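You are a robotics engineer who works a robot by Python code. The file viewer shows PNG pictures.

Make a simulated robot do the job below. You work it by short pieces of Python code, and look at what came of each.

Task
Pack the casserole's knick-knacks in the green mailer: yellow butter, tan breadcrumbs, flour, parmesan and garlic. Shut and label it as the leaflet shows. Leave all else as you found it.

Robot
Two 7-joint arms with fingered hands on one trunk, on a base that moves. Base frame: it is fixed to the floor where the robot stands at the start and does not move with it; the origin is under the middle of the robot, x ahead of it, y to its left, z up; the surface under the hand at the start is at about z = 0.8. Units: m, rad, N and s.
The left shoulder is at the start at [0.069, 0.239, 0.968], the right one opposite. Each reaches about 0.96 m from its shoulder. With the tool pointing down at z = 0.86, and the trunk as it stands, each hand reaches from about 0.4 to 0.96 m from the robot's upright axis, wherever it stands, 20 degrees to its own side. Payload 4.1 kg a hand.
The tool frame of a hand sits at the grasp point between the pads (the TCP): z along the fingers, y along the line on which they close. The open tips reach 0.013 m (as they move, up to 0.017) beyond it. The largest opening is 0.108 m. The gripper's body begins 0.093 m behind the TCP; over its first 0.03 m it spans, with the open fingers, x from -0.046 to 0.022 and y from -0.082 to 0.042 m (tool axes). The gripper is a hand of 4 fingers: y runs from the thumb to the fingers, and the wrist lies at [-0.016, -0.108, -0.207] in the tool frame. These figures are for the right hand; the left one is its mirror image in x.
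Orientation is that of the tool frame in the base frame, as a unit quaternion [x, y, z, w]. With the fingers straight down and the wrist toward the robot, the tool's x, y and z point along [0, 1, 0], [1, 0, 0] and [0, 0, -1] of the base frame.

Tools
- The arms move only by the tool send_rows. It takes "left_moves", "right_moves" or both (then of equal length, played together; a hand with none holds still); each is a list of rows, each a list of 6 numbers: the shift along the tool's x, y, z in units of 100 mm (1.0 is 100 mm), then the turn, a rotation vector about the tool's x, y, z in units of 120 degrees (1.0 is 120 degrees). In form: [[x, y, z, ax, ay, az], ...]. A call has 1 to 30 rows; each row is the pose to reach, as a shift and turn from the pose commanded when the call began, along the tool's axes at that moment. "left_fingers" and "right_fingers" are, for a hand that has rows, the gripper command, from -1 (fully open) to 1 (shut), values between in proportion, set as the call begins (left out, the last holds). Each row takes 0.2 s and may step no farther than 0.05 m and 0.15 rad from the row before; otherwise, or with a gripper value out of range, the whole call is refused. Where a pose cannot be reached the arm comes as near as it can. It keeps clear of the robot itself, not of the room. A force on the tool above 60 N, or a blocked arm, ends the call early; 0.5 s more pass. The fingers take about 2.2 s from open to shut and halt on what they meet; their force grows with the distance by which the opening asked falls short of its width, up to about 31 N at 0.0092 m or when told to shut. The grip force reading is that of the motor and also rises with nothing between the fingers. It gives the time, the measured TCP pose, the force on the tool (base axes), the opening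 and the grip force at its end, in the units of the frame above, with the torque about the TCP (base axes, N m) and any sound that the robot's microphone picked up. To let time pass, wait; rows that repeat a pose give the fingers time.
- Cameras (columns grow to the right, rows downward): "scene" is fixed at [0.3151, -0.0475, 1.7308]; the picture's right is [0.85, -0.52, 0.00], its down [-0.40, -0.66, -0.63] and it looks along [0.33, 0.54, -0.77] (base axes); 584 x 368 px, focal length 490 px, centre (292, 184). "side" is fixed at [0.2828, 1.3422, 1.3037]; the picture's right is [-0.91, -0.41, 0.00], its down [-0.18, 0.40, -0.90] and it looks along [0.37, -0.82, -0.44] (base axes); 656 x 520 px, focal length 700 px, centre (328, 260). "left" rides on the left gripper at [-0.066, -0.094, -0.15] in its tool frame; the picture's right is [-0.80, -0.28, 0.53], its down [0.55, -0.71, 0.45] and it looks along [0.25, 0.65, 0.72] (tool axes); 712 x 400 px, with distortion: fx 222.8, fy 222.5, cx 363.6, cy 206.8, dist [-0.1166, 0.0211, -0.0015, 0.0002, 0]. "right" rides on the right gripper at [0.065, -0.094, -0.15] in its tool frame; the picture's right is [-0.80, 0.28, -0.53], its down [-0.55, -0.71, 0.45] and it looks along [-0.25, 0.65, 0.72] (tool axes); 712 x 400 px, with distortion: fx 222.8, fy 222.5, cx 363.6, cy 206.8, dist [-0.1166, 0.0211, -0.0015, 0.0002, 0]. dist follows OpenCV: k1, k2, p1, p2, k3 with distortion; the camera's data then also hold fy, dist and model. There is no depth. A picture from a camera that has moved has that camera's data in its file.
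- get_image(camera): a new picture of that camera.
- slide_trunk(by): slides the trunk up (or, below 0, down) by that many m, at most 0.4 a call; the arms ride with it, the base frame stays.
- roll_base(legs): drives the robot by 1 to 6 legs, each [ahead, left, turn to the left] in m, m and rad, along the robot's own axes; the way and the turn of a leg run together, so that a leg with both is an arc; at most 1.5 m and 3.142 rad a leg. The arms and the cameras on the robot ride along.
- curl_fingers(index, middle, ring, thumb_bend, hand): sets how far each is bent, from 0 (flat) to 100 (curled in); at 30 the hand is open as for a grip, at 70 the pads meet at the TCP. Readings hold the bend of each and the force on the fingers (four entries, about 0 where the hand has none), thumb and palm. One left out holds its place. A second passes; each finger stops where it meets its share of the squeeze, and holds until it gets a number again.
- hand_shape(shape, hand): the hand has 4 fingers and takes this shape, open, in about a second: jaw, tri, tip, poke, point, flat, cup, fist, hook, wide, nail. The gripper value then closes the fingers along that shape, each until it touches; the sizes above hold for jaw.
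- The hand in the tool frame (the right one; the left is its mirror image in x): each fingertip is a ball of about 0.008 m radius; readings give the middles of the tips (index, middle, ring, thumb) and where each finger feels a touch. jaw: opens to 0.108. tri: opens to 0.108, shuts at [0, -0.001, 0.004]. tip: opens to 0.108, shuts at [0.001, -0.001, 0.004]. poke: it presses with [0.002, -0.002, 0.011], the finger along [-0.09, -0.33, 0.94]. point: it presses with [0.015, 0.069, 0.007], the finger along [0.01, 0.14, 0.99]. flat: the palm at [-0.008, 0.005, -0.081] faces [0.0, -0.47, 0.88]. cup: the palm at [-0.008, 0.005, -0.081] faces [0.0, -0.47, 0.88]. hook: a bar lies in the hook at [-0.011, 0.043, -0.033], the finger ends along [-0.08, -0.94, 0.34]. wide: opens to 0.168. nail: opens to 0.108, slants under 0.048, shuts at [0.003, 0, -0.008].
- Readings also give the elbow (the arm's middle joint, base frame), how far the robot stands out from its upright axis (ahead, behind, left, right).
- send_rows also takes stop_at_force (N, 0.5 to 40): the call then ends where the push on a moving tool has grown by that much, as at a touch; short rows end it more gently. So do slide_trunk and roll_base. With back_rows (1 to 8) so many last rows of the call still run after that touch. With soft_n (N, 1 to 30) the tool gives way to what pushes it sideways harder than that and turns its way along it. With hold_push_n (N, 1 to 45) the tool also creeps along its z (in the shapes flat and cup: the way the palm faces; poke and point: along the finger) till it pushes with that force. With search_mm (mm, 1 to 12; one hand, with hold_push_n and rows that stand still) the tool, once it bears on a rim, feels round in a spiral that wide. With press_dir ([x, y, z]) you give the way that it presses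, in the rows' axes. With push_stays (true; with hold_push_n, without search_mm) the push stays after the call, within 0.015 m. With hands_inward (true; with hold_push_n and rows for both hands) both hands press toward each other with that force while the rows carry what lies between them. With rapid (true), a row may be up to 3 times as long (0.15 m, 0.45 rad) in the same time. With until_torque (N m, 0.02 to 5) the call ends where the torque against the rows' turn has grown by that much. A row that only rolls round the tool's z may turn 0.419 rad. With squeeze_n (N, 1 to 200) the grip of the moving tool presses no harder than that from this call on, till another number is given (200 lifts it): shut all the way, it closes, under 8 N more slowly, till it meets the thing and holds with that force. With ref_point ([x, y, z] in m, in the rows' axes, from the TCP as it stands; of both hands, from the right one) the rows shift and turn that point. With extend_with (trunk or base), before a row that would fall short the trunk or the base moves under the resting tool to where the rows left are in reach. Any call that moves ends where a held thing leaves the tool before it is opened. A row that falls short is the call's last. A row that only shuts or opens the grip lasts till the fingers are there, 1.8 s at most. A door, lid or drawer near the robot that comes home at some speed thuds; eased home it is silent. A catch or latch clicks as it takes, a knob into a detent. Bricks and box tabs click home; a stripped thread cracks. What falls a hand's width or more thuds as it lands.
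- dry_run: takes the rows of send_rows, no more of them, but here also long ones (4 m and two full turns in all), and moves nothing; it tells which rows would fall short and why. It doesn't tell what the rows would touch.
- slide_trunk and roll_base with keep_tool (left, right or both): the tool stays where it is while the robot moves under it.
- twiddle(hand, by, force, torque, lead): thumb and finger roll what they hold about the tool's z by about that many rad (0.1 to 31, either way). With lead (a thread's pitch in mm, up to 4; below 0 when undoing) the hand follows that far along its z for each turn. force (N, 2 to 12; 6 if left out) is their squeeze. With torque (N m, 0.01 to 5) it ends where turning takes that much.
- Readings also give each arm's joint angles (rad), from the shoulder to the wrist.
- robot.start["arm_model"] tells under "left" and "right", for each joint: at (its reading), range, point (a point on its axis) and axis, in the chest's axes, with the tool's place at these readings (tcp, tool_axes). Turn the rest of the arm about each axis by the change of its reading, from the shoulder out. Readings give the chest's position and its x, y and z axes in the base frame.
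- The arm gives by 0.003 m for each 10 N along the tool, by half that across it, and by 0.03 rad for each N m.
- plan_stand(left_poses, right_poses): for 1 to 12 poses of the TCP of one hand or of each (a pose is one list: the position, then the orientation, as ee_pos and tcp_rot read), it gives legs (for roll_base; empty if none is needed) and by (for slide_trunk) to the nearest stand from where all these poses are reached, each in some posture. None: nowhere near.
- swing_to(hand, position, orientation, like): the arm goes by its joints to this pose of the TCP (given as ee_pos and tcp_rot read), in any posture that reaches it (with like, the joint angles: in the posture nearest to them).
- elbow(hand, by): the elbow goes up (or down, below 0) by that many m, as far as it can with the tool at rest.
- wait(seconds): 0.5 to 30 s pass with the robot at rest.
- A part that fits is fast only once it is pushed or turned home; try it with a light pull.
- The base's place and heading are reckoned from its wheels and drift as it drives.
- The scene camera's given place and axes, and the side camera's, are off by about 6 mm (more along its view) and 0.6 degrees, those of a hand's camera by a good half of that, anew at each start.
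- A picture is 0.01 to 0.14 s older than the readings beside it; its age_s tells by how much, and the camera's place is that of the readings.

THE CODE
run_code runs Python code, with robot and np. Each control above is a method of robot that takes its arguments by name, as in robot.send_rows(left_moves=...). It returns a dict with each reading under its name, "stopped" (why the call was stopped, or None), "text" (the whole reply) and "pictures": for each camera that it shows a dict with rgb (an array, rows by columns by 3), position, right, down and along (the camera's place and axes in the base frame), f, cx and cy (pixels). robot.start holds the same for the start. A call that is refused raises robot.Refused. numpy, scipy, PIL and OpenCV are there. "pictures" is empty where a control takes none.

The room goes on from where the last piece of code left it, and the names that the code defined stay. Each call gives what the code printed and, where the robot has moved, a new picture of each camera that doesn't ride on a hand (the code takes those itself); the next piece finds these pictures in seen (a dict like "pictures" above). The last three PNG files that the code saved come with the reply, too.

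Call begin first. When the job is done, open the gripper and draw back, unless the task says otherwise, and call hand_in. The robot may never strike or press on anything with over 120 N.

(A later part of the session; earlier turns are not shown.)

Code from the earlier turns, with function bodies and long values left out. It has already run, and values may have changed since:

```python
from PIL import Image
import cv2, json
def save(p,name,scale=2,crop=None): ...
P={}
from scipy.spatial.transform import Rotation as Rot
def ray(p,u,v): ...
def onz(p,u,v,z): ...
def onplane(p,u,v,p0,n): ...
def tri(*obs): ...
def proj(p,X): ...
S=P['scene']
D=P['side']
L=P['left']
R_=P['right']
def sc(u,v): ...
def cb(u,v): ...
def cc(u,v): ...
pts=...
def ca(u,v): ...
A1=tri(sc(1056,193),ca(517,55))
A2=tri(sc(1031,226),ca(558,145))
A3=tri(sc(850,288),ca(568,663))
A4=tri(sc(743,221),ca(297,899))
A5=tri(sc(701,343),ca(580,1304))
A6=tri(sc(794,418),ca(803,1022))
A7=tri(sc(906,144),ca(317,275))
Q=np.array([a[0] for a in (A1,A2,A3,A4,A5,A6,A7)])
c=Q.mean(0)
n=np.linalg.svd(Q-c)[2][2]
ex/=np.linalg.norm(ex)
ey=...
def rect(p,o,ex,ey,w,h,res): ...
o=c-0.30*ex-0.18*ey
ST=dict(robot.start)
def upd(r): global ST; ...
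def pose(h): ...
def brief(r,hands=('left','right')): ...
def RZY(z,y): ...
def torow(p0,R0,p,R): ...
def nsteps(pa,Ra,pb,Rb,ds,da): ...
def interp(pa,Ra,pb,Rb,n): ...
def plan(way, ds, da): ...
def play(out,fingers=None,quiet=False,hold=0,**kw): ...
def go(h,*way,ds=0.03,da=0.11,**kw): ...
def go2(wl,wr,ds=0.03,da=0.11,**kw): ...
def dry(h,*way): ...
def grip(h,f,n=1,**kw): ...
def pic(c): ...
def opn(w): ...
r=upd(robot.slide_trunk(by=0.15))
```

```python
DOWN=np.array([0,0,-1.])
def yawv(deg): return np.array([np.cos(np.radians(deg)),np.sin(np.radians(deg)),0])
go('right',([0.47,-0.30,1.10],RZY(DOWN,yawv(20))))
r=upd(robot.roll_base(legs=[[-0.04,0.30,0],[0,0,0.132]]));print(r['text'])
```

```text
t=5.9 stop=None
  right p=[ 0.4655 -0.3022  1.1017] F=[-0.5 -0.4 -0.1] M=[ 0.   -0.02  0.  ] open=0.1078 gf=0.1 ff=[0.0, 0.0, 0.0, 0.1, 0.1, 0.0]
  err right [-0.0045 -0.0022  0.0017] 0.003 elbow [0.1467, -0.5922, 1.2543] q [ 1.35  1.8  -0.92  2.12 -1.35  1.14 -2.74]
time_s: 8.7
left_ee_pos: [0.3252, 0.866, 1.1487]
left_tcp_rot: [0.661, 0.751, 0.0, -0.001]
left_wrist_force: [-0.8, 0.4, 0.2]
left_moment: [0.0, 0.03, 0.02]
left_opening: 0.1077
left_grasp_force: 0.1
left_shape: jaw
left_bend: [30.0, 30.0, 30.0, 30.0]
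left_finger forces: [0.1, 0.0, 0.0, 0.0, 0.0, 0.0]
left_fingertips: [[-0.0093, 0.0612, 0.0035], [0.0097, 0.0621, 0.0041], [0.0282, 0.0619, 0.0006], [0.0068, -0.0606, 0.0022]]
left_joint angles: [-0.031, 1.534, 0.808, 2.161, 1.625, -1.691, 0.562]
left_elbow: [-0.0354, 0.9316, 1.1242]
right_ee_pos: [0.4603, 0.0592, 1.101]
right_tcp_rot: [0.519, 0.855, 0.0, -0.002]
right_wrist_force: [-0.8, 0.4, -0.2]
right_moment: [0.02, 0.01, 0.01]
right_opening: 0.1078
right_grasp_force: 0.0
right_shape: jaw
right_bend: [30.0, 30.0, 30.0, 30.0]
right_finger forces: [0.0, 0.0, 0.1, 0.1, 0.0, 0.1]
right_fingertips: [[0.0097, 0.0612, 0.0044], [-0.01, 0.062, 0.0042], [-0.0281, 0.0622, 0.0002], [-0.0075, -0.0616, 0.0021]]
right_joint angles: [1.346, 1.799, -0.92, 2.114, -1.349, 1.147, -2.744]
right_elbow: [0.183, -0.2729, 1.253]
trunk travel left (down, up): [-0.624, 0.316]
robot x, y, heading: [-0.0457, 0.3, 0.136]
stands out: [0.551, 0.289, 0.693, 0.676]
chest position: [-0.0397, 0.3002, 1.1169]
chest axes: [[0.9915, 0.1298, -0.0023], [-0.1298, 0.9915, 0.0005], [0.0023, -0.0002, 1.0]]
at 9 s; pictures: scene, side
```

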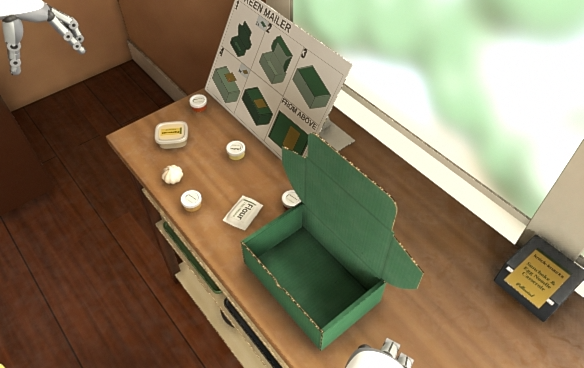

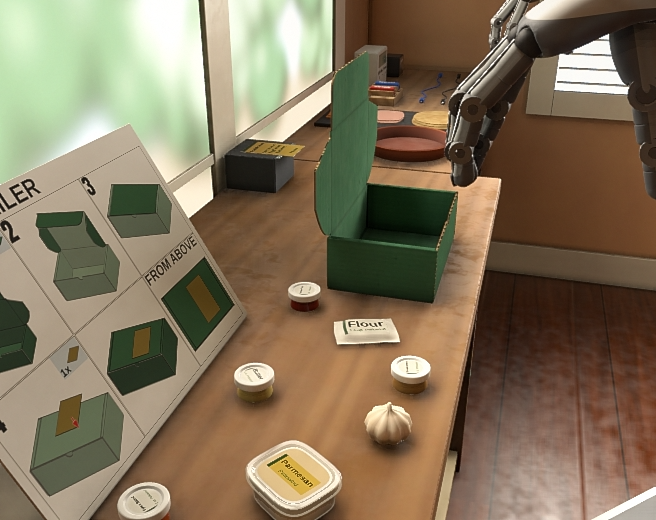

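```python
def tips(h,r=None):
    r=r or ST
    return np.array(r[h+'_ee_pos'])+Rot.from_quat(r[h+'_tcp_rot']).apply(np.array(r[h+'_fingertips']))
from PIL import ImageDraw
def mark(p,name,X=(),scale=3,crop=None,lines=(),r=3):
    im=Image.fromarray(p['rgb'])
    if crop is None: crop=(0,0,im.width,im.height)
    im=im.crop(crop);im=im.resize((int(im.width*scale),int(im.height*scale)),Image.LANCZOS);d=ImageDraw.Draw(im)
    f=lambda x:(proj(p,x)-np.array(crop[:2]))*scale
    for x in X:
        u,v=f(x);d.ellipse((u-r,v-r,u+r,v+r),outline=(255,0,0),width=2)
    for ln in lines:
        q=[]
        for a,b in zip(ln[:-1],ln[1:]): q+=[tuple(f(np.array(a)+(np.array(b)-np.array(a))*t)) for t in np.linspace(0,1,8)]
        d.line(q,fill=(255,0,255),width=1)
    if name: im.save(name)
    return im
def around(p,X,w=60,h=None):
    h=h or w;u,v=proj(p,X);return (int(u-w),int(v-h),int(u+w),int(v+h))
upd(robot.hand_shape(shape='tri',hand='left'));print(ST['left_fingertips'])
go('left',([0.53,0.74,1.05],RZY(DOWN,yawv(-30))),([0.55,0.74,0.90],RZY(DOWN,yawv(-30))))
S=pic('scene');D=pic('side');L=pic('left')
T=tips('left');print(T)
CAL=[(S,D,T)]
mark(S,'a.png',T,8,around(S,pose('left')[0],70));mark(D,'b.png',T,5,around(D,pose('left')[0],110));mark(L,'c.png',T,2.4)
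```

```text
[[-0.01, 0.0611, 0.0034], [0.0097, 0.0621, 0.0041], [0.0266, -0.0074, -0.0578], [0.0068, -0.0606, 0.0022]]
t=13.8 stop=None
  left p=[0.5484 0.7398 0.9001] F=[-0.3  0.9  0. ] M=[ 0.02  0.03 -0.02] open=0.1053 gf=0.1 ff=[0.0, 0.0, 0.0, 0.0, 0.1, 0.0]
  err left [-0.0016 -0.0002  0.0001] 0.005 elbow [0.1766, 0.822, 1.2993] q [-1.12  2.52  0.78  1.73  2.35 -0.33 -0.37]
[[0.5964 0.7007 0.8965]
 [0.6071 0.7173 0.8959]
 [0.5547 0.7669 0.9597]
 [0.4992 0.7759 0.8981]]
at 14 s; pictures: scene, side, a.png, b.png, c.png
```

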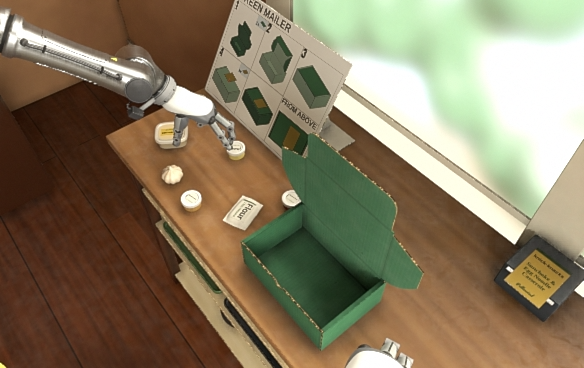

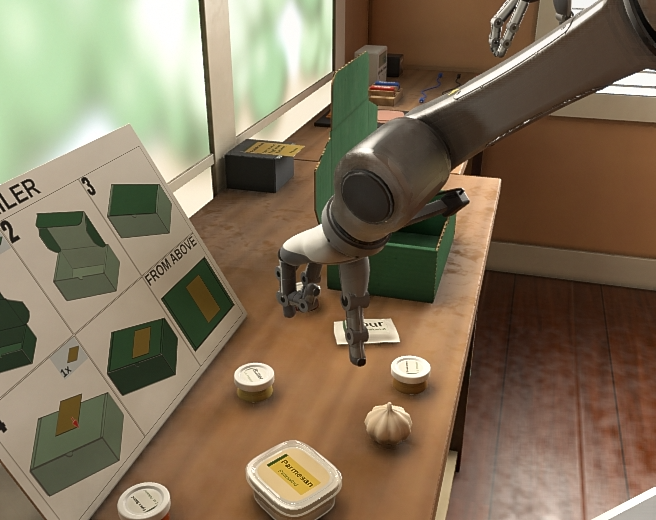

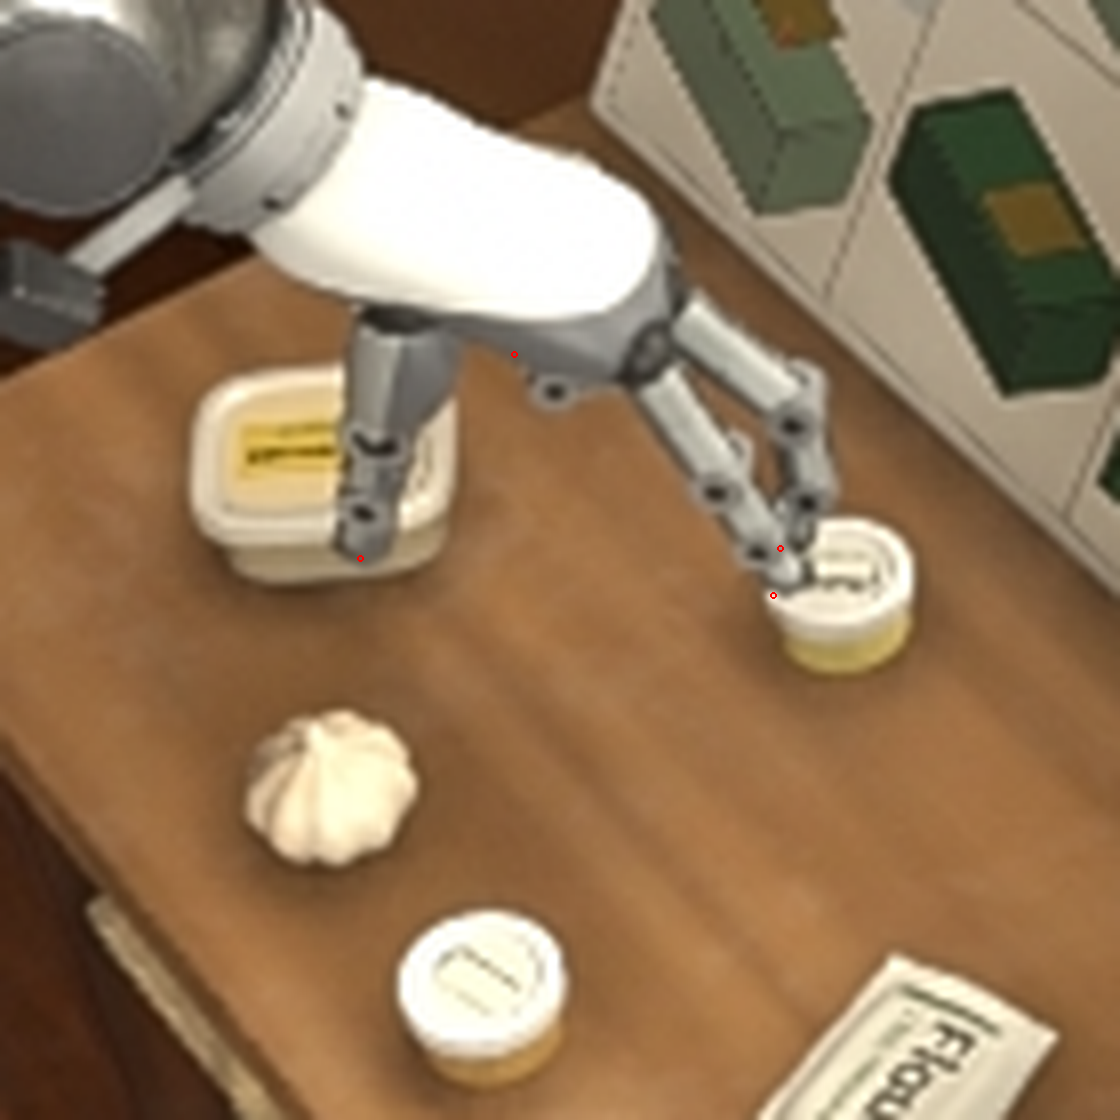

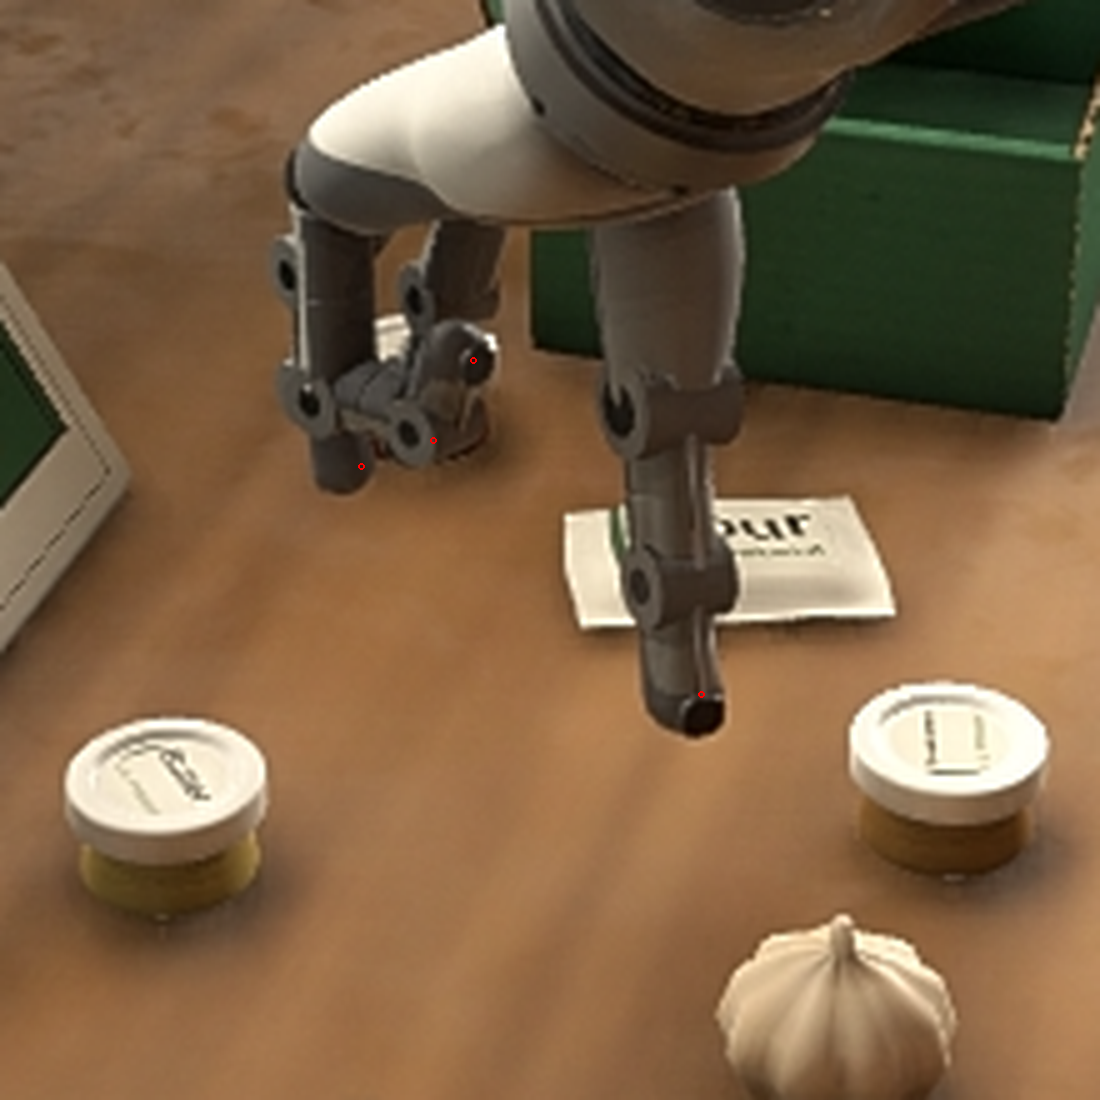

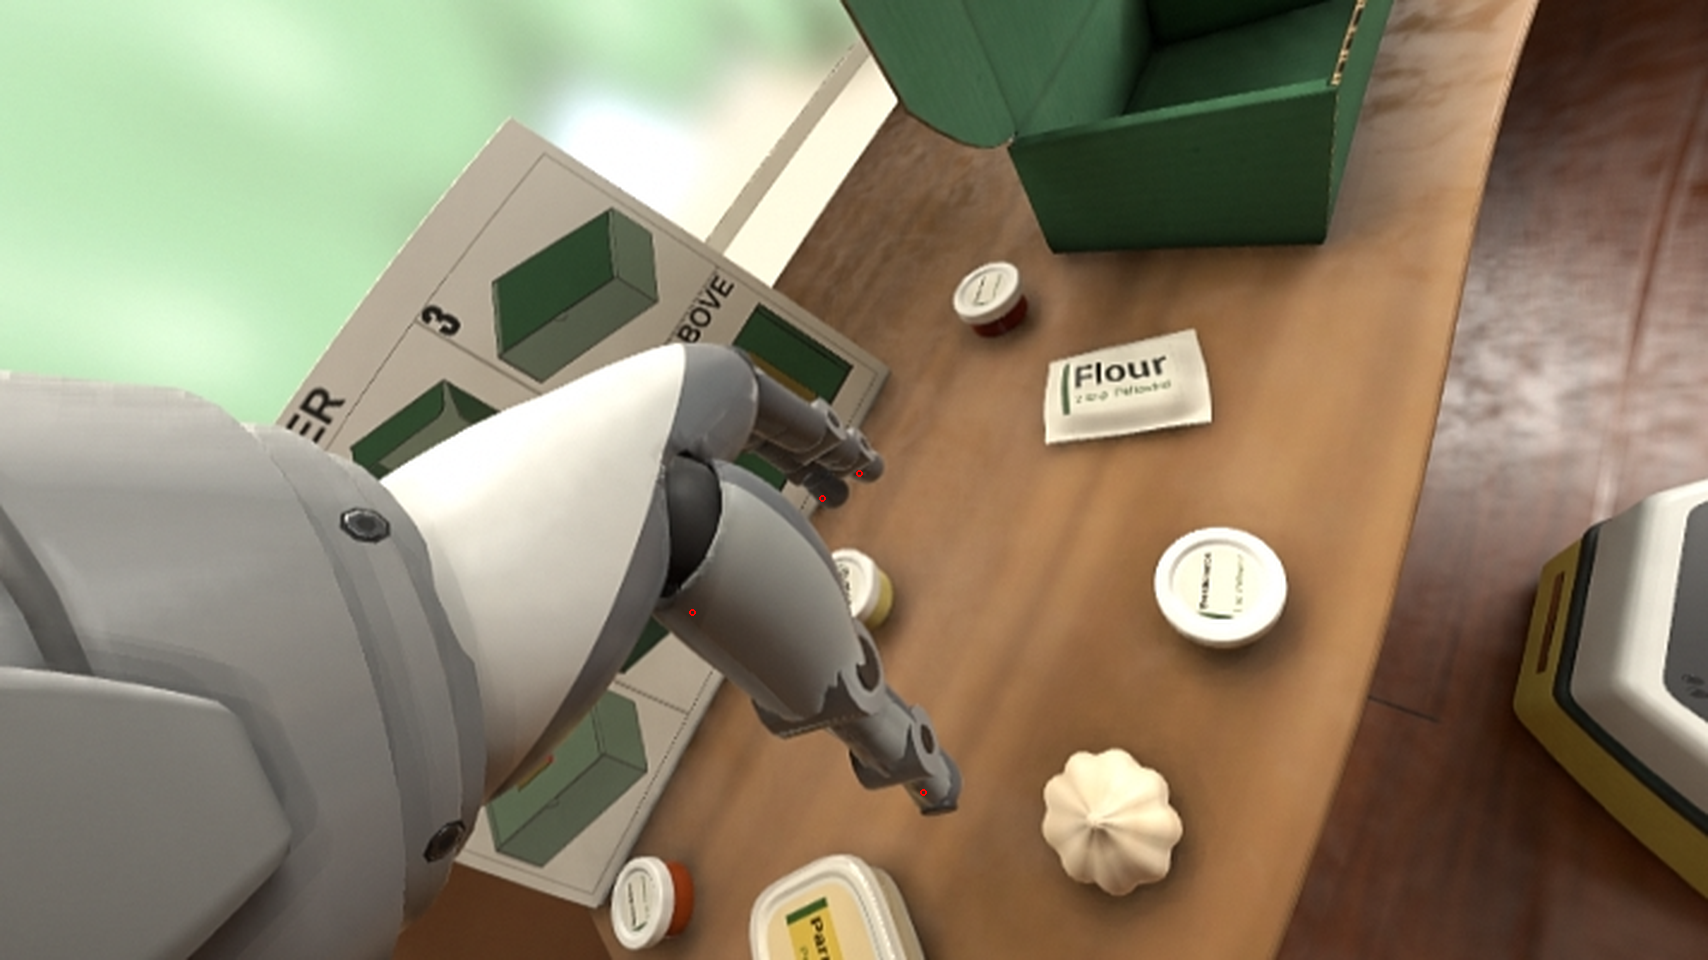

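```python
L1=L;S1=S;D1=D;T1=T
go('left',([0.56,0.87,0.93],RZY(DOWN,yawv(-5))))
L2=pic('left');S2=pic('scene');D2=pic('side');T2=tips('left')
save(L2,'a.png',2.4)
go('left',([0.58,0.62,0.93],RZY(DOWN,yawv(-40))),([0.58,0.52,0.96],RZY(DOWN,yawv(-70))))
L3=pic('left');S3=pic('scene');D3=pic('side');T3=tips('left')
save(L3,'b.png',2.4)
im=Image.new('RGB',(1600,800));c3s=around(S3,pose('left')[0],50);c3d=around(D3,pose('left')[0],80)
im.paste(mark(S3,None,T3,8,c3s),(0,0));im.paste(mark(D3,None,T3,5,c3d),(800,0));im.save('c.png');print(c3s,c3d)
```

```text
t=15.4 stop=None
  left p=[0.5604 0.8728 0.9292] F=[-0.2  0.4  0.2] M=[-0.04  0.01 -0.02] open=0.1053 gf=0.0 ff=[0.0, 0.0, 0.1, 0.0, 0.1, 0.0]
  err left [ 0.0004  0.0028 -0.0008] 0.011 elbow [0.1614, 0.8238, 1.3066] q [-1.05  2.49  0.6   1.54  2.34 -0.34 -0.11]
t=17.5 stop=None
  left p=[0.5742 0.6748 0.9301] F=[ 0.1 -0.4 -0.4] M=[ 0.03 -0.04  0.  ] open=0.1053 gf=0.1 ff=[0.1, 0.1, 0.0, 0.0, 0.1, 0.0]
  err left [-0.0058  0.1548 -0.0299] 0.663 elbow [0.1938, 0.8102, 1.3035] q [-1.14  2.56  0.92  1.77  2.09 -0.38 -0.07]
(172, 101, 272, 201) (254, 195, 414, 355)
at 18 s; pictures: scene, side, a.png, b.png, c.png
```

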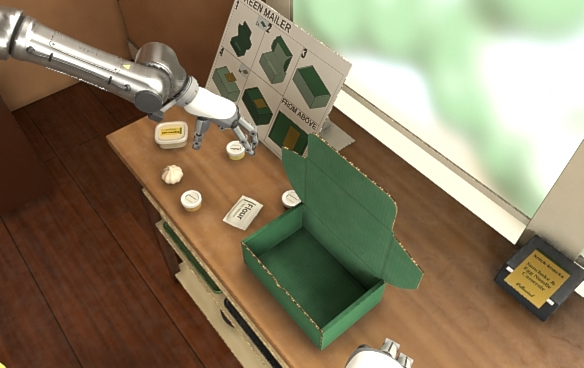

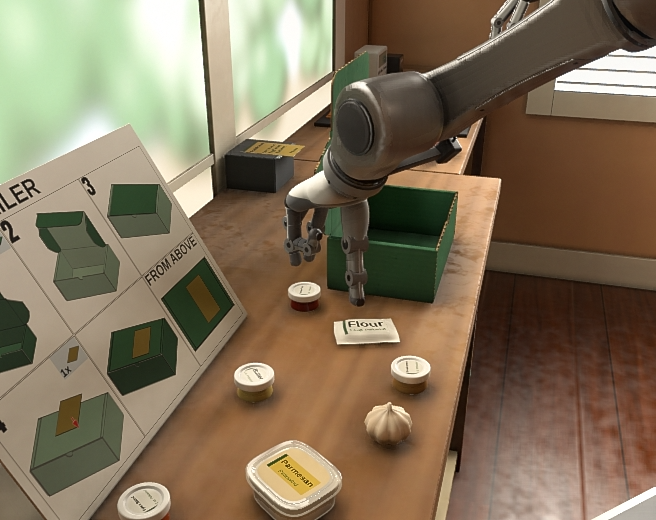

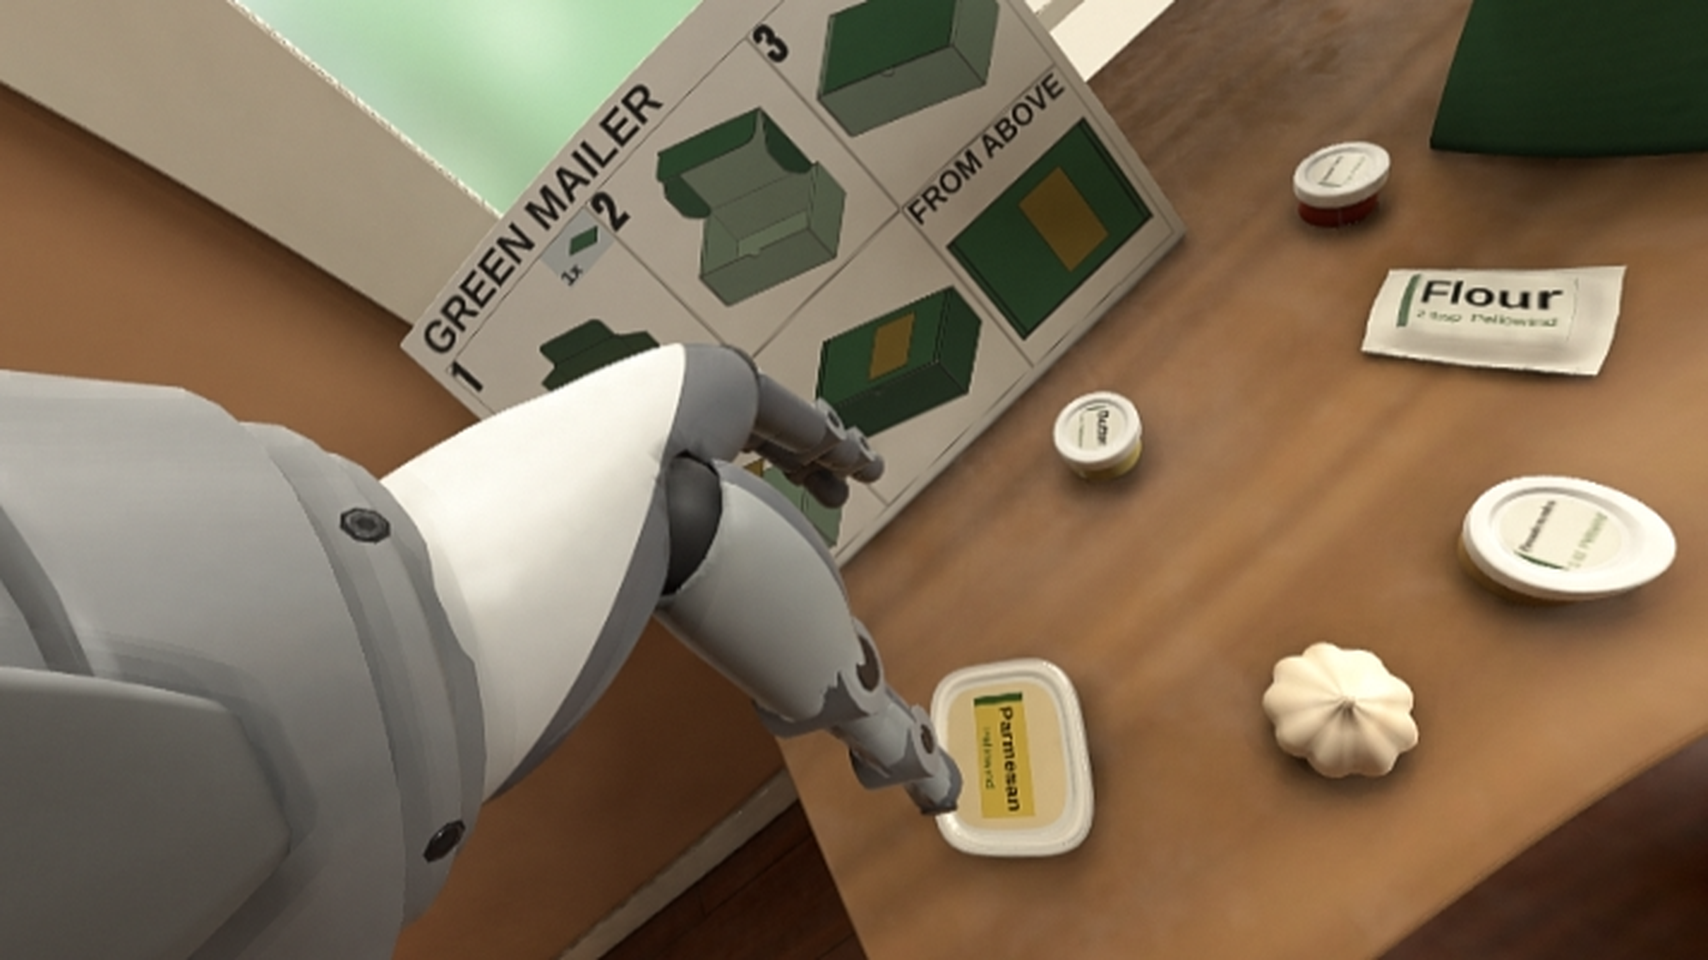

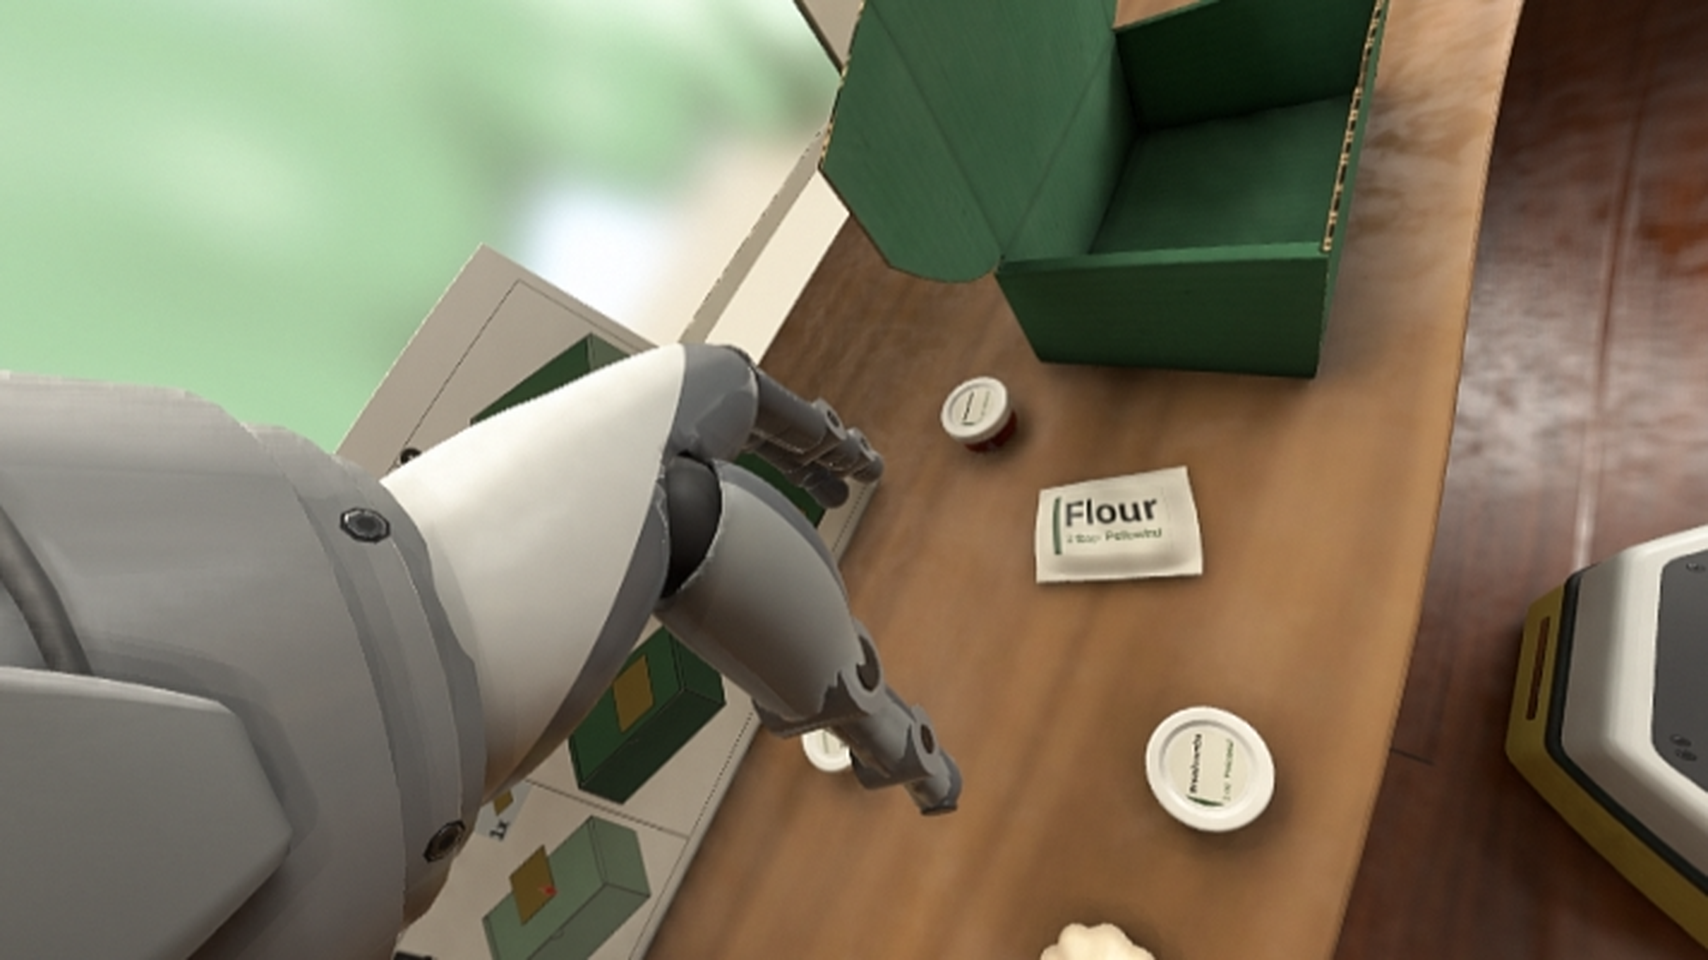

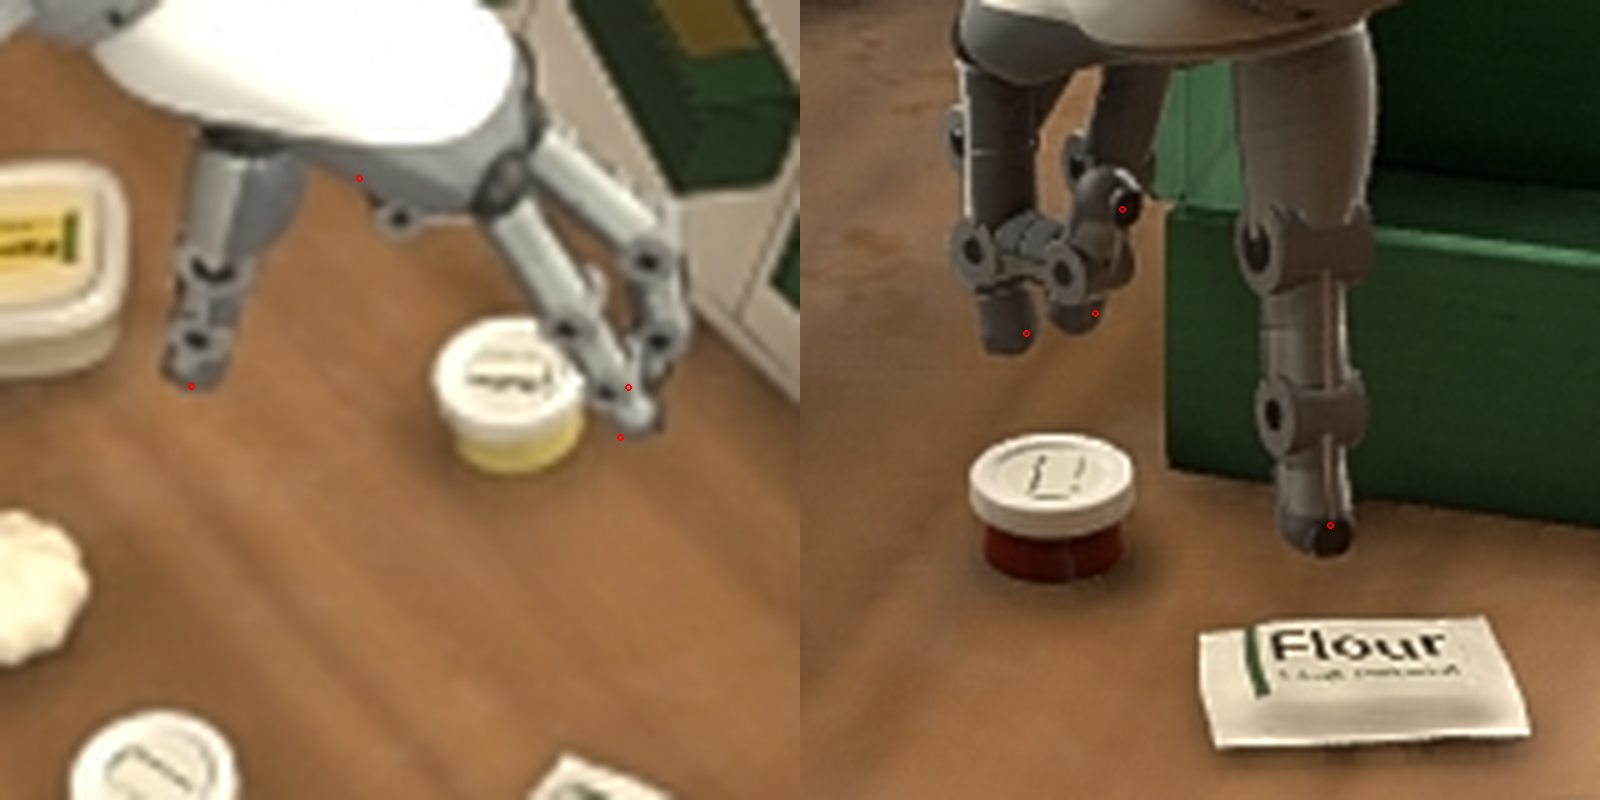

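```python
print(ST['text'][:300])
from scipy.optimize import least_squares
AM=robot.start['arm_model']
def chest(r=None):
    r=r or ST
    return np.array(r['chest position']),np.array(r['chest axes']).T
def fk(h,q,ch=None):
    m=AM[h];Rm=np.eye(3);t=np.zeros(3);pts=[]
    for i in range(7):
        p=np.array(m['point'][i]);a=np.array(m['axis'][i]);a=a/np.linalg.norm(a)
        pts.append(Rm@p+t)
        Ri=Rot.from_rotvec(a*(q[i]-m['at'][i])).as_matrix()
        t=t+Rm@(p-Ri@p);Rm=Rm@Ri
    c,C=ch or chest()
    return c+C@(Rm@np.array(m['tcp'])+t),Rot.from_matrix(C@Rm@np.array(m['tool_axes']).T),c+np.array(pts)@C.T
for h in ('left','right'):
    p,R,pp=fk(h,ST[h+'_joint angles']);print(p-pose(h)[0],(R.inv()*pose(h)[1]).magnitude(),pp[3],ST[h+'_elbow'])
def ik(h,p,R,q0,ch=None,w=0.003):
    rg=np.array(AM[h]['range']);q0=np.clip(q0,rg[:,0]+1e-3,rg[:,1]-1e-3)
    def f(q):
        a,B,_=fk(h,q,ch);return np.r_[(a-p),0.3*(B*R.inv()).as_rotvec(),w*(q-q0)]
    s=least_squares(f,q0,bounds=(rg[:,0],rg[:,1]),max_nfev=60)
    return s.x,np.linalg.norm(s.fun[:6])
def margin(h,q):
    rg=np.array(AM[h]['range']);return np.min(np.minimum(q-rg[:,0],rg[:,1]-q))
def iks(h,p,R,n=25,ch=None,show=8):
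    rg=np.array(AM[h]['range']);out=[]
    for i in range(n):
        q,e=ik(h,np.array(p,float),R,rg[:,0]+np.random.rand(7)*(rg[:,1]-rg[:,0]),ch,0.0005)
        if e<0.002: out.append((margin(h,q),q))
    out.sort(key=lambda x:-x[0])
    for m,q in out[:show]: print(round(m,2),np.round(q,2),'elbow',np.round(fk(h,q,ch)[2][3],2))
    return out
_=iks('left',[0.6,0.35,0.83],RZY(DOWN,yawv(-82)),40,show=14)
print()
_=iks('left',[0.52,0.89,0.83],RZY(DOWN,yawv(-31)),40,show=14)
```

```text
time_s: 17.5
left_ee_pos: [0.5742, 0.6748, 0.9301]
left_tcp_rot: [0.875, 0.485, 0.001, -0.001]
left_wrist_force: [0.1, -0.4, -0.4]
left_moment: [0.03, -0.04, 0.0]
left_opening: 0.1053
left_grasp_force: 0.1
left_shape: tri
left_bend: [30.0, 30.0, 95.0, 31.0]
left_finger forces: [0.1, 0.1, 0.0, 0.0, 0
[-0.001  -0.0027  0.0041] 0.004539178998932645 [0.1925 0.806  1.3019] [0.1938, 0.8102, 1.3035]
[-0.0018 -0.0017  0.0011] 0.003355973554101881 [ 0.18   -0.2744  1.2511] [0.179, -0.2724, 1.2528]
0.93 [ 1.45  0.65 -1.46  1.59  1.86 -0.76 -0.5 ] elbow [0.37 0.7  1.13]
0.92 [ 1.43  0.65 -1.43  1.59  1.83 -0.78 -0.49] elbow [0.37 0.7  1.12]
0.92 [ 1.19  0.58 -1.08  1.59  1.57 -1.06 -0.44] elbow [0.36 0.7  1.03]
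0.92 [ 1.21  0.59 -1.11  1.59  1.59 -1.04 -0.44] elbow [0.36 0.7  1.04]
0.9 [ 1.44  0.62 -1.62  1.21 -0.87  0.79  2.1 ] elbow [0.37 0.69 1.12]
0.86 [ 1.39  0.62 -1.52  1.2  -0.97  0.84  2.14] elbow [0.37 0.69 1.1 ]
0.86 [ 1.49  0.62 -1.71  1.23 -0.77  0.74  2.05] elbow [0.38 0.69 1.13]
0.79 [ 1.29  0.59 -1.32  1.18 -1.17  0.95  2.21] elbow [0.37 0.69 1.07]
0.78 [ 1.07  0.5  -0.89  1.59  1.44 -1.22 -0.45] elbow [0.35 0.68 0.99]
0.76 [ 1.22  0.56 -1.16  1.17 -1.31  1.05  2.24] elbow [0.36 0.69 1.04]
0.74 [ 1.09  0.46 -0.85  1.15 -1.58  1.24  2.26] elbow [0.35 0.67 0.99]
0.68 [ 1.58  0.62 -1.88  1.26 -0.55  0.65  1.93] elbow [0.38 0.68 1.16]
0.49 [ 0.92  0.29 -0.57  1.57  1.2  -1.52 -0.53] elbow [0.33 0.63 0.92]
0.45 [ 0.92  0.23 -0.35  1.17 -2.03  1.56  2.19] elbow [0.33 0.61 0.92]

1.05 [ 1.03  1.47 -1.5   1.24 -0.61  0.72  1.95] elbow [0.12 0.91 1.14]
1.01 [ 0.96  1.47 -1.39  1.23 -0.68  0.75  1.99] elbow [0.12 0.91 1.13]
0.95 [ 1.1   1.48 -1.61  1.25 -0.54  0.69  1.91] elbow [0.13 0.91 1.15]
0.95 [ 0.52  1.3  -0.46  1.57  1.65 -1.03 -0.48] elbow [0.1  0.91 1.05]
0.95 [ 0.65  1.4  -0.71  1.57  1.79 -0.89 -0.5 ] elbow [0.1  0.92 1.09]
0.94 [ 0.83  1.47 -0.99  1.57  1.92 -0.78 -0.55] elbow [0.11 0.92 1.13]
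0.91 [ 0.48  1.25 -0.36  1.56  1.59 -1.1  -0.48] elbow [0.1  0.91 1.03]
0.9 [ 0.76  1.41 -1.02  1.18 -0.92  0.86  2.1 ] elbow [0.11 0.91 1.1 ]
0.9 [ 0.75  1.41 -1.01  1.18 -0.93  0.86  2.1 ] elbow [0.11 0.91 1.1 ]
0.86 [ 0.95  1.49 -1.16  1.56  2.   -0.72 -0.59] elbow [0.11 0.91 1.14]
0.85 [ 0.66  1.36 -0.81  1.16 -1.06  0.93  2.15] elbow [0.11 0.91 1.07]
0.77 [ 0.5   1.16 -0.29  1.13 -1.46  1.19  2.23] elbow [0.11 0.9  1.  ]
0.76 [ 1.22  1.48 -1.81  1.28 -0.4   0.65  1.82] elbow [0.13 0.91 1.17]
0.74 [ 1.14  1.51 -1.42  1.55  2.13 -0.65 -0.66] elbow [0.12 0.91 1.17]
at 18 s; pictures: none, as the robot has not moved
```

```python
OBS=[];KNOWN={}
def ob(cam,p,name,u,v,sig=0.7): OBS.append((cam,p,name,u,v,sig))
def fix(p,d):
    B=np.c_[p['right'],p['down'],p['along']];q=dict(p)
    q['position']=p['position']+B@d[:3];B2=B@Rot.from_rotvec(d[3:]).as_matrix()
    q['right'],q['down'],q['along']=B2.T;return q
S0=P['scene'];D0=P['side']
for n,(u,v) in dict(lfTR=(1056,193),lf1=(1031,226),lf2=(850,288),lf3=(743,221),lf5=(701,343),lf6=(794,418),lf7=(906,144),butter=(707,441),crumbs=(573,594),spice=(594,298),parm=(514,393),flA=(728,587),flB=(790,617),flC=(734,690),flD=(668,661),FLt=(726,727),FRt=(966,995),BRt=(1153,843)).items(): ob('scene',S0,n,u/3,v/3)
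for n,(u,v) in dict(lfTR=(517,55),lf1=(558,145),lf2=(568,663),lf3=(297,899),lf5=(580,1304),lf6=(803,1022),lf7=(317,275),lfBR=(988,822)).items(): ob('side',D0,n,u/4,110+v/4)
for n,(u,v) in dict(butter=(617,457),crumbs=(1243,428),red=(817,120),spice=(177,960),parm=(775,855),flA=(949,339),flB=(935,245),flC=(1165,233),flD=(1200,327),garT=(1157,572)).items(): ob('side',D0,n,100+u/4,260+v/4)
for n,(u,v) in dict(FLt=(947,843),FRt=(1030,608),FLb=(933,1050),BLb=(511,992),BRt=(668,572)).items(): ob('side',D0,n,200+u/4,40+v/4)
for p,dd in [(L1,dict(lfTR=(511,118),lf1=(545,153),lfBR=(890,372),lf5=(689,714),red=(986,287),crumbs=(1219,585),flA=(1046,444),flB=(1049,363),flC=(1195,329),flD=(1212,421),garT=(1093,823),FLt=(1337,86),FLb=(1324,243),BLb=(1053,252))),
 (L2,dict(lf7=(748,39),lf2=(900,210),lf6=(1034,366),lf5=(888,505),lfBR=(1186,235),red=(1342,168),butter=(1096,428),flA=(1362,350),flB=(1390,269),flC=(1627,266),flD=(1597,376),garT=(1349,702),BLb=(1431,148),crumbs=(1562,533))),
 (L3,dict(lfTR=(482,242),lf1=(518,279),lf5=(689,837),red=(974,408),crumbs=(1210,767),flA=(1037,583),flB=(1039,490),flC=(1186,466),flD=(1202,573),FLt=(1329,254),FLb=(1316,377),BLb=(1041,361),BRt=(1116,29)))]:
    for n,(u,v) in dd.items(): ob('left',p,n,u/2.4,v/2.4)
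c1s=around(S1,np.array([0.5484,0.7398,0.9001]),70);c1d=around(D1,np.array([0.5484,0.7398,0.9001]),110)
KNOWN.update(t1=T1[3],i1=T1[0],m1=T1[1],t3=T3[3],i3=T3[0],m3=T3[1])
for n,(u,v) in dict(t1=(362,537),i1=(793,570)).items(): ob('scene',S1,n,c1s[0]+u/8,c1s[1]+v/8,1)
for n,(u,v) in dict(t1=(684,697),m1=(342,463)).items(): ob('side',D1,n,c1d[0]+u/5,c1d[1]+v/5,1)
for n,(u,v) in dict(t3=(194,364),i3=(637,412)).items(): ob('scene',S3,n,172+u/8,101+v/8,1)
for n,(u,v) in dict(t3=(1314,520),m3=(1007,326),i3=(1075,306)).items(): ob('side',D3,n,254+(u-800)/5,195+v/5,1)
CAMS=['scene','side','left','right'];COR={c:np.zeros(6) for c in CAMS}
def bundle():
    global PT
    names=sorted({o[2] for o in OBS if o[2] not in KNOWN and sum(x[2]==o[2] for x in OBS)>1})
    X0=[tri(*[(o[1],o[3],o[4]) for o in OBS if o[2]==n])[0] for n in names]
    use=[o for o in OBS if o[2] in names or o[2] in KNOWN]
    sg=np.r_[[0.008]*3,[0.012]*3,[0.008]*3,[0.012]*3,[0.003]*3,[0.006]*3,[0.003]*3,[0.006]*3]
    def f(x):
        X=dict(zip(names,x[24:].reshape(-1,3)));X.update(KNOWN)
        return np.r_[np.concatenate([(proj(fix(p,x[6*CAMS.index(c):6*CAMS.index(c)+6]),X[n])-[u,v])/s for c,p,n,u,v,s in use]),x[:24]/sg]
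    s=least_squares(f,np.r_[np.zeros(24),np.ravel(X0)],loss='soft_l1',x_scale=0.005)
    for i,c in enumerate(CAMS): COR[c]=s.x[6*i:6*i+6];print(c,COR[c])
    PT=dict(zip(names,s.x[24:].reshape(-1,3)))
    e=np.linalg.norm(s.fun[:-24].reshape(-1,2),axis=1);print('rms',np.sqrt((e**2).mean()),[(o[0],o[2],round(x,1)) for o,x in zip(use,e) if x>2])
bundle()
for k,v in PT.items(): print(k,v)
def pic(c):
    p=robot.get_image(camera=c)['pictures'][c];q=fix(p,COR[c]);q['raw']=p;return q
```

```text
scene [-0.0009  0.0051  0.0054 -0.0015 -0.0023  0.0038]
side [ 0.0024  0.0003  0.0053 -0.0014  0.0022  0.0023]
left [-0.0013  0.0016 -0.0019 -0.007  -0.0093 -0.0003]
right [-0. -0.  0.  0.  0. -0.]
rms 1.0792190894305167 [('scene', 'lf3', np.float64(6.9)), ('scene', 'lf6', np.float64(2.0))]
BLb [0.6618 0.4877 0.8018]
BRt [0.6942 0.2431 0.8842]
FLb [0.5039 0.4658 0.8012]
FLt [0.5043 0.4634 0.8832]
FRt [0.5378 0.2224 0.8839]
butter [0.6354 0.7564 0.8259]
crumbs [0.4733 0.6669 0.8253]
flA [0.5859 0.6271 0.8034]
flB [0.6133 0.5763 0.8037]
flC [0.5437 0.5367 0.8039]
flD [0.5135 0.5878 0.803 ]
garT [0.4661 0.7662 0.8432]
lf1 [0.8621 0.635  1.0383]
lf2 [0.7786 0.76   0.9264]
lf3 [0.7556 0.8965 0.929 ]
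lf5 [0.6958 0.8839 0.8121]
lf6 [0.7143 0.7506 0.8126]
lf7 [0.841  0.7686 1.0391]
lfBR [0.7301 0.611  0.8037]
lfTR [0.8786 0.6292 1.0647]
parm [0.5177 0.8894 0.8321]
red [0.6726 0.5445 0.8251]
spice [0.629  0.9702 0.8277]
at 18 s; pictures: none, as the robot has not moved
```

```python
go('left',([0.54,0.76,1.0],RZY(DOWN,yawv(-20))),([0.42,0.82,1.12],RZY(DOWN,yawv(-20))))
def swing(h,p,R,like):
    q,e=ik(h,np.array(p,float),R,np.array(like,float));print('ik',np.round(q,2),e)
    r=upd(robot.swing_to(hand=h,position=list(map(float,p)),orientation=list(map(float,R.as_quat())),like=list(map(float,q))));brief(r,(h,));print(r[h+'_joint angles'],r[h+'_elbow']);return r
swing('left',[0.45,0.85,1.10],RZY(DOWN,yawv(-25)),[0.8,1.4,-0.8,1.7,1.6,-1.1,-0.3])
def top(p,c,z,w=0.16,res=0.00025,grid=0.02):
    # view from above: up=+x, left=+y
    o=np.array([c[0]+w/2,c[1]+w/2,z]);a=rect(p,o,np.array([0,-1.,0]),np.array([-1.,0,0]),w,w,res)
    im=Image.fromarray(a);d=ImageDraw.Draw(im)
    for x in np.arange(np.ceil((c[0]-w/2)/grid),(c[0]+w/2)/grid)*grid:
        v=(o[0]-x)/res;d.line((0,v,im.width,v),fill=(0,160,255));d.text((2,v),'%.2f'%x,fill=(255,255,0))
    for y in np.arange(np.ceil((c[1]-w/2)/grid),(c[1]+w/2)/grid)*grid:
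        u=(o[1]-y)/res;d.line((u,0,u,im.height),fill=(0,160,255));d.text((u+2,2),'%.2f'%y,fill=(255,255,0))
    return im
def row(ims,name):
    im=Image.new('RGB',(sum(i.width for i in ims),max(i.height for i in ims)));x=0
    for i in ims: im.paste(i,(x,0));x+=i.width
    im.save(name)
L2c=fix(L2,COR['left']);Sc=fix(S0,COR['scene']);Dc=fix(D0,COR['side'])
row([top(p,PT['parm'],0.833,0.14) for p in (L2c,Sc,Dc)],'a.png')
row([top(p,[0.47,0.715],0.826,0.18,0.0003) for p in (L2c,fix(L1,COR['left']),Dc)],'b.png')
```

```text
t=20.6 stop=None
  left p=[0.4195 0.8194 1.1206] F=[-0.2  0.2  0.2] M=[ 0.03 -0.01  0.01] open=0.1053 gf=0.0 ff=[0.1, 0.0, 0.0, 0.0, 0.1, 0.0]
  err left [-0.0005 -0.0006  0.0006] 0.005 elbow [-0.0159, 0.8996, 1.2672] q [-0.57  1.95  0.91  1.92  2.01 -1.08  0.02]
ik [ 0.93  1.78 -0.59  1.85  1.99 -1.16 -0.15] 2.4542894252399415e-05
t=23.9 stop=None
  left p=[0.4496 0.8504 1.101 ] F=[-0.1 -0.1 -0.1] M=[0.   0.   0.01] open=0.1053 gf=0.0 ff=[0.1, 0.0, 0.1, 0.1, 0.0, 0.0]
[0.92, 1.791, -0.574, 1.859, 1.993, -1.155, -0.138] [0.022, 0.9148, 1.2301]
at 24 s; pictures: scene, side, a.png, b.png
```

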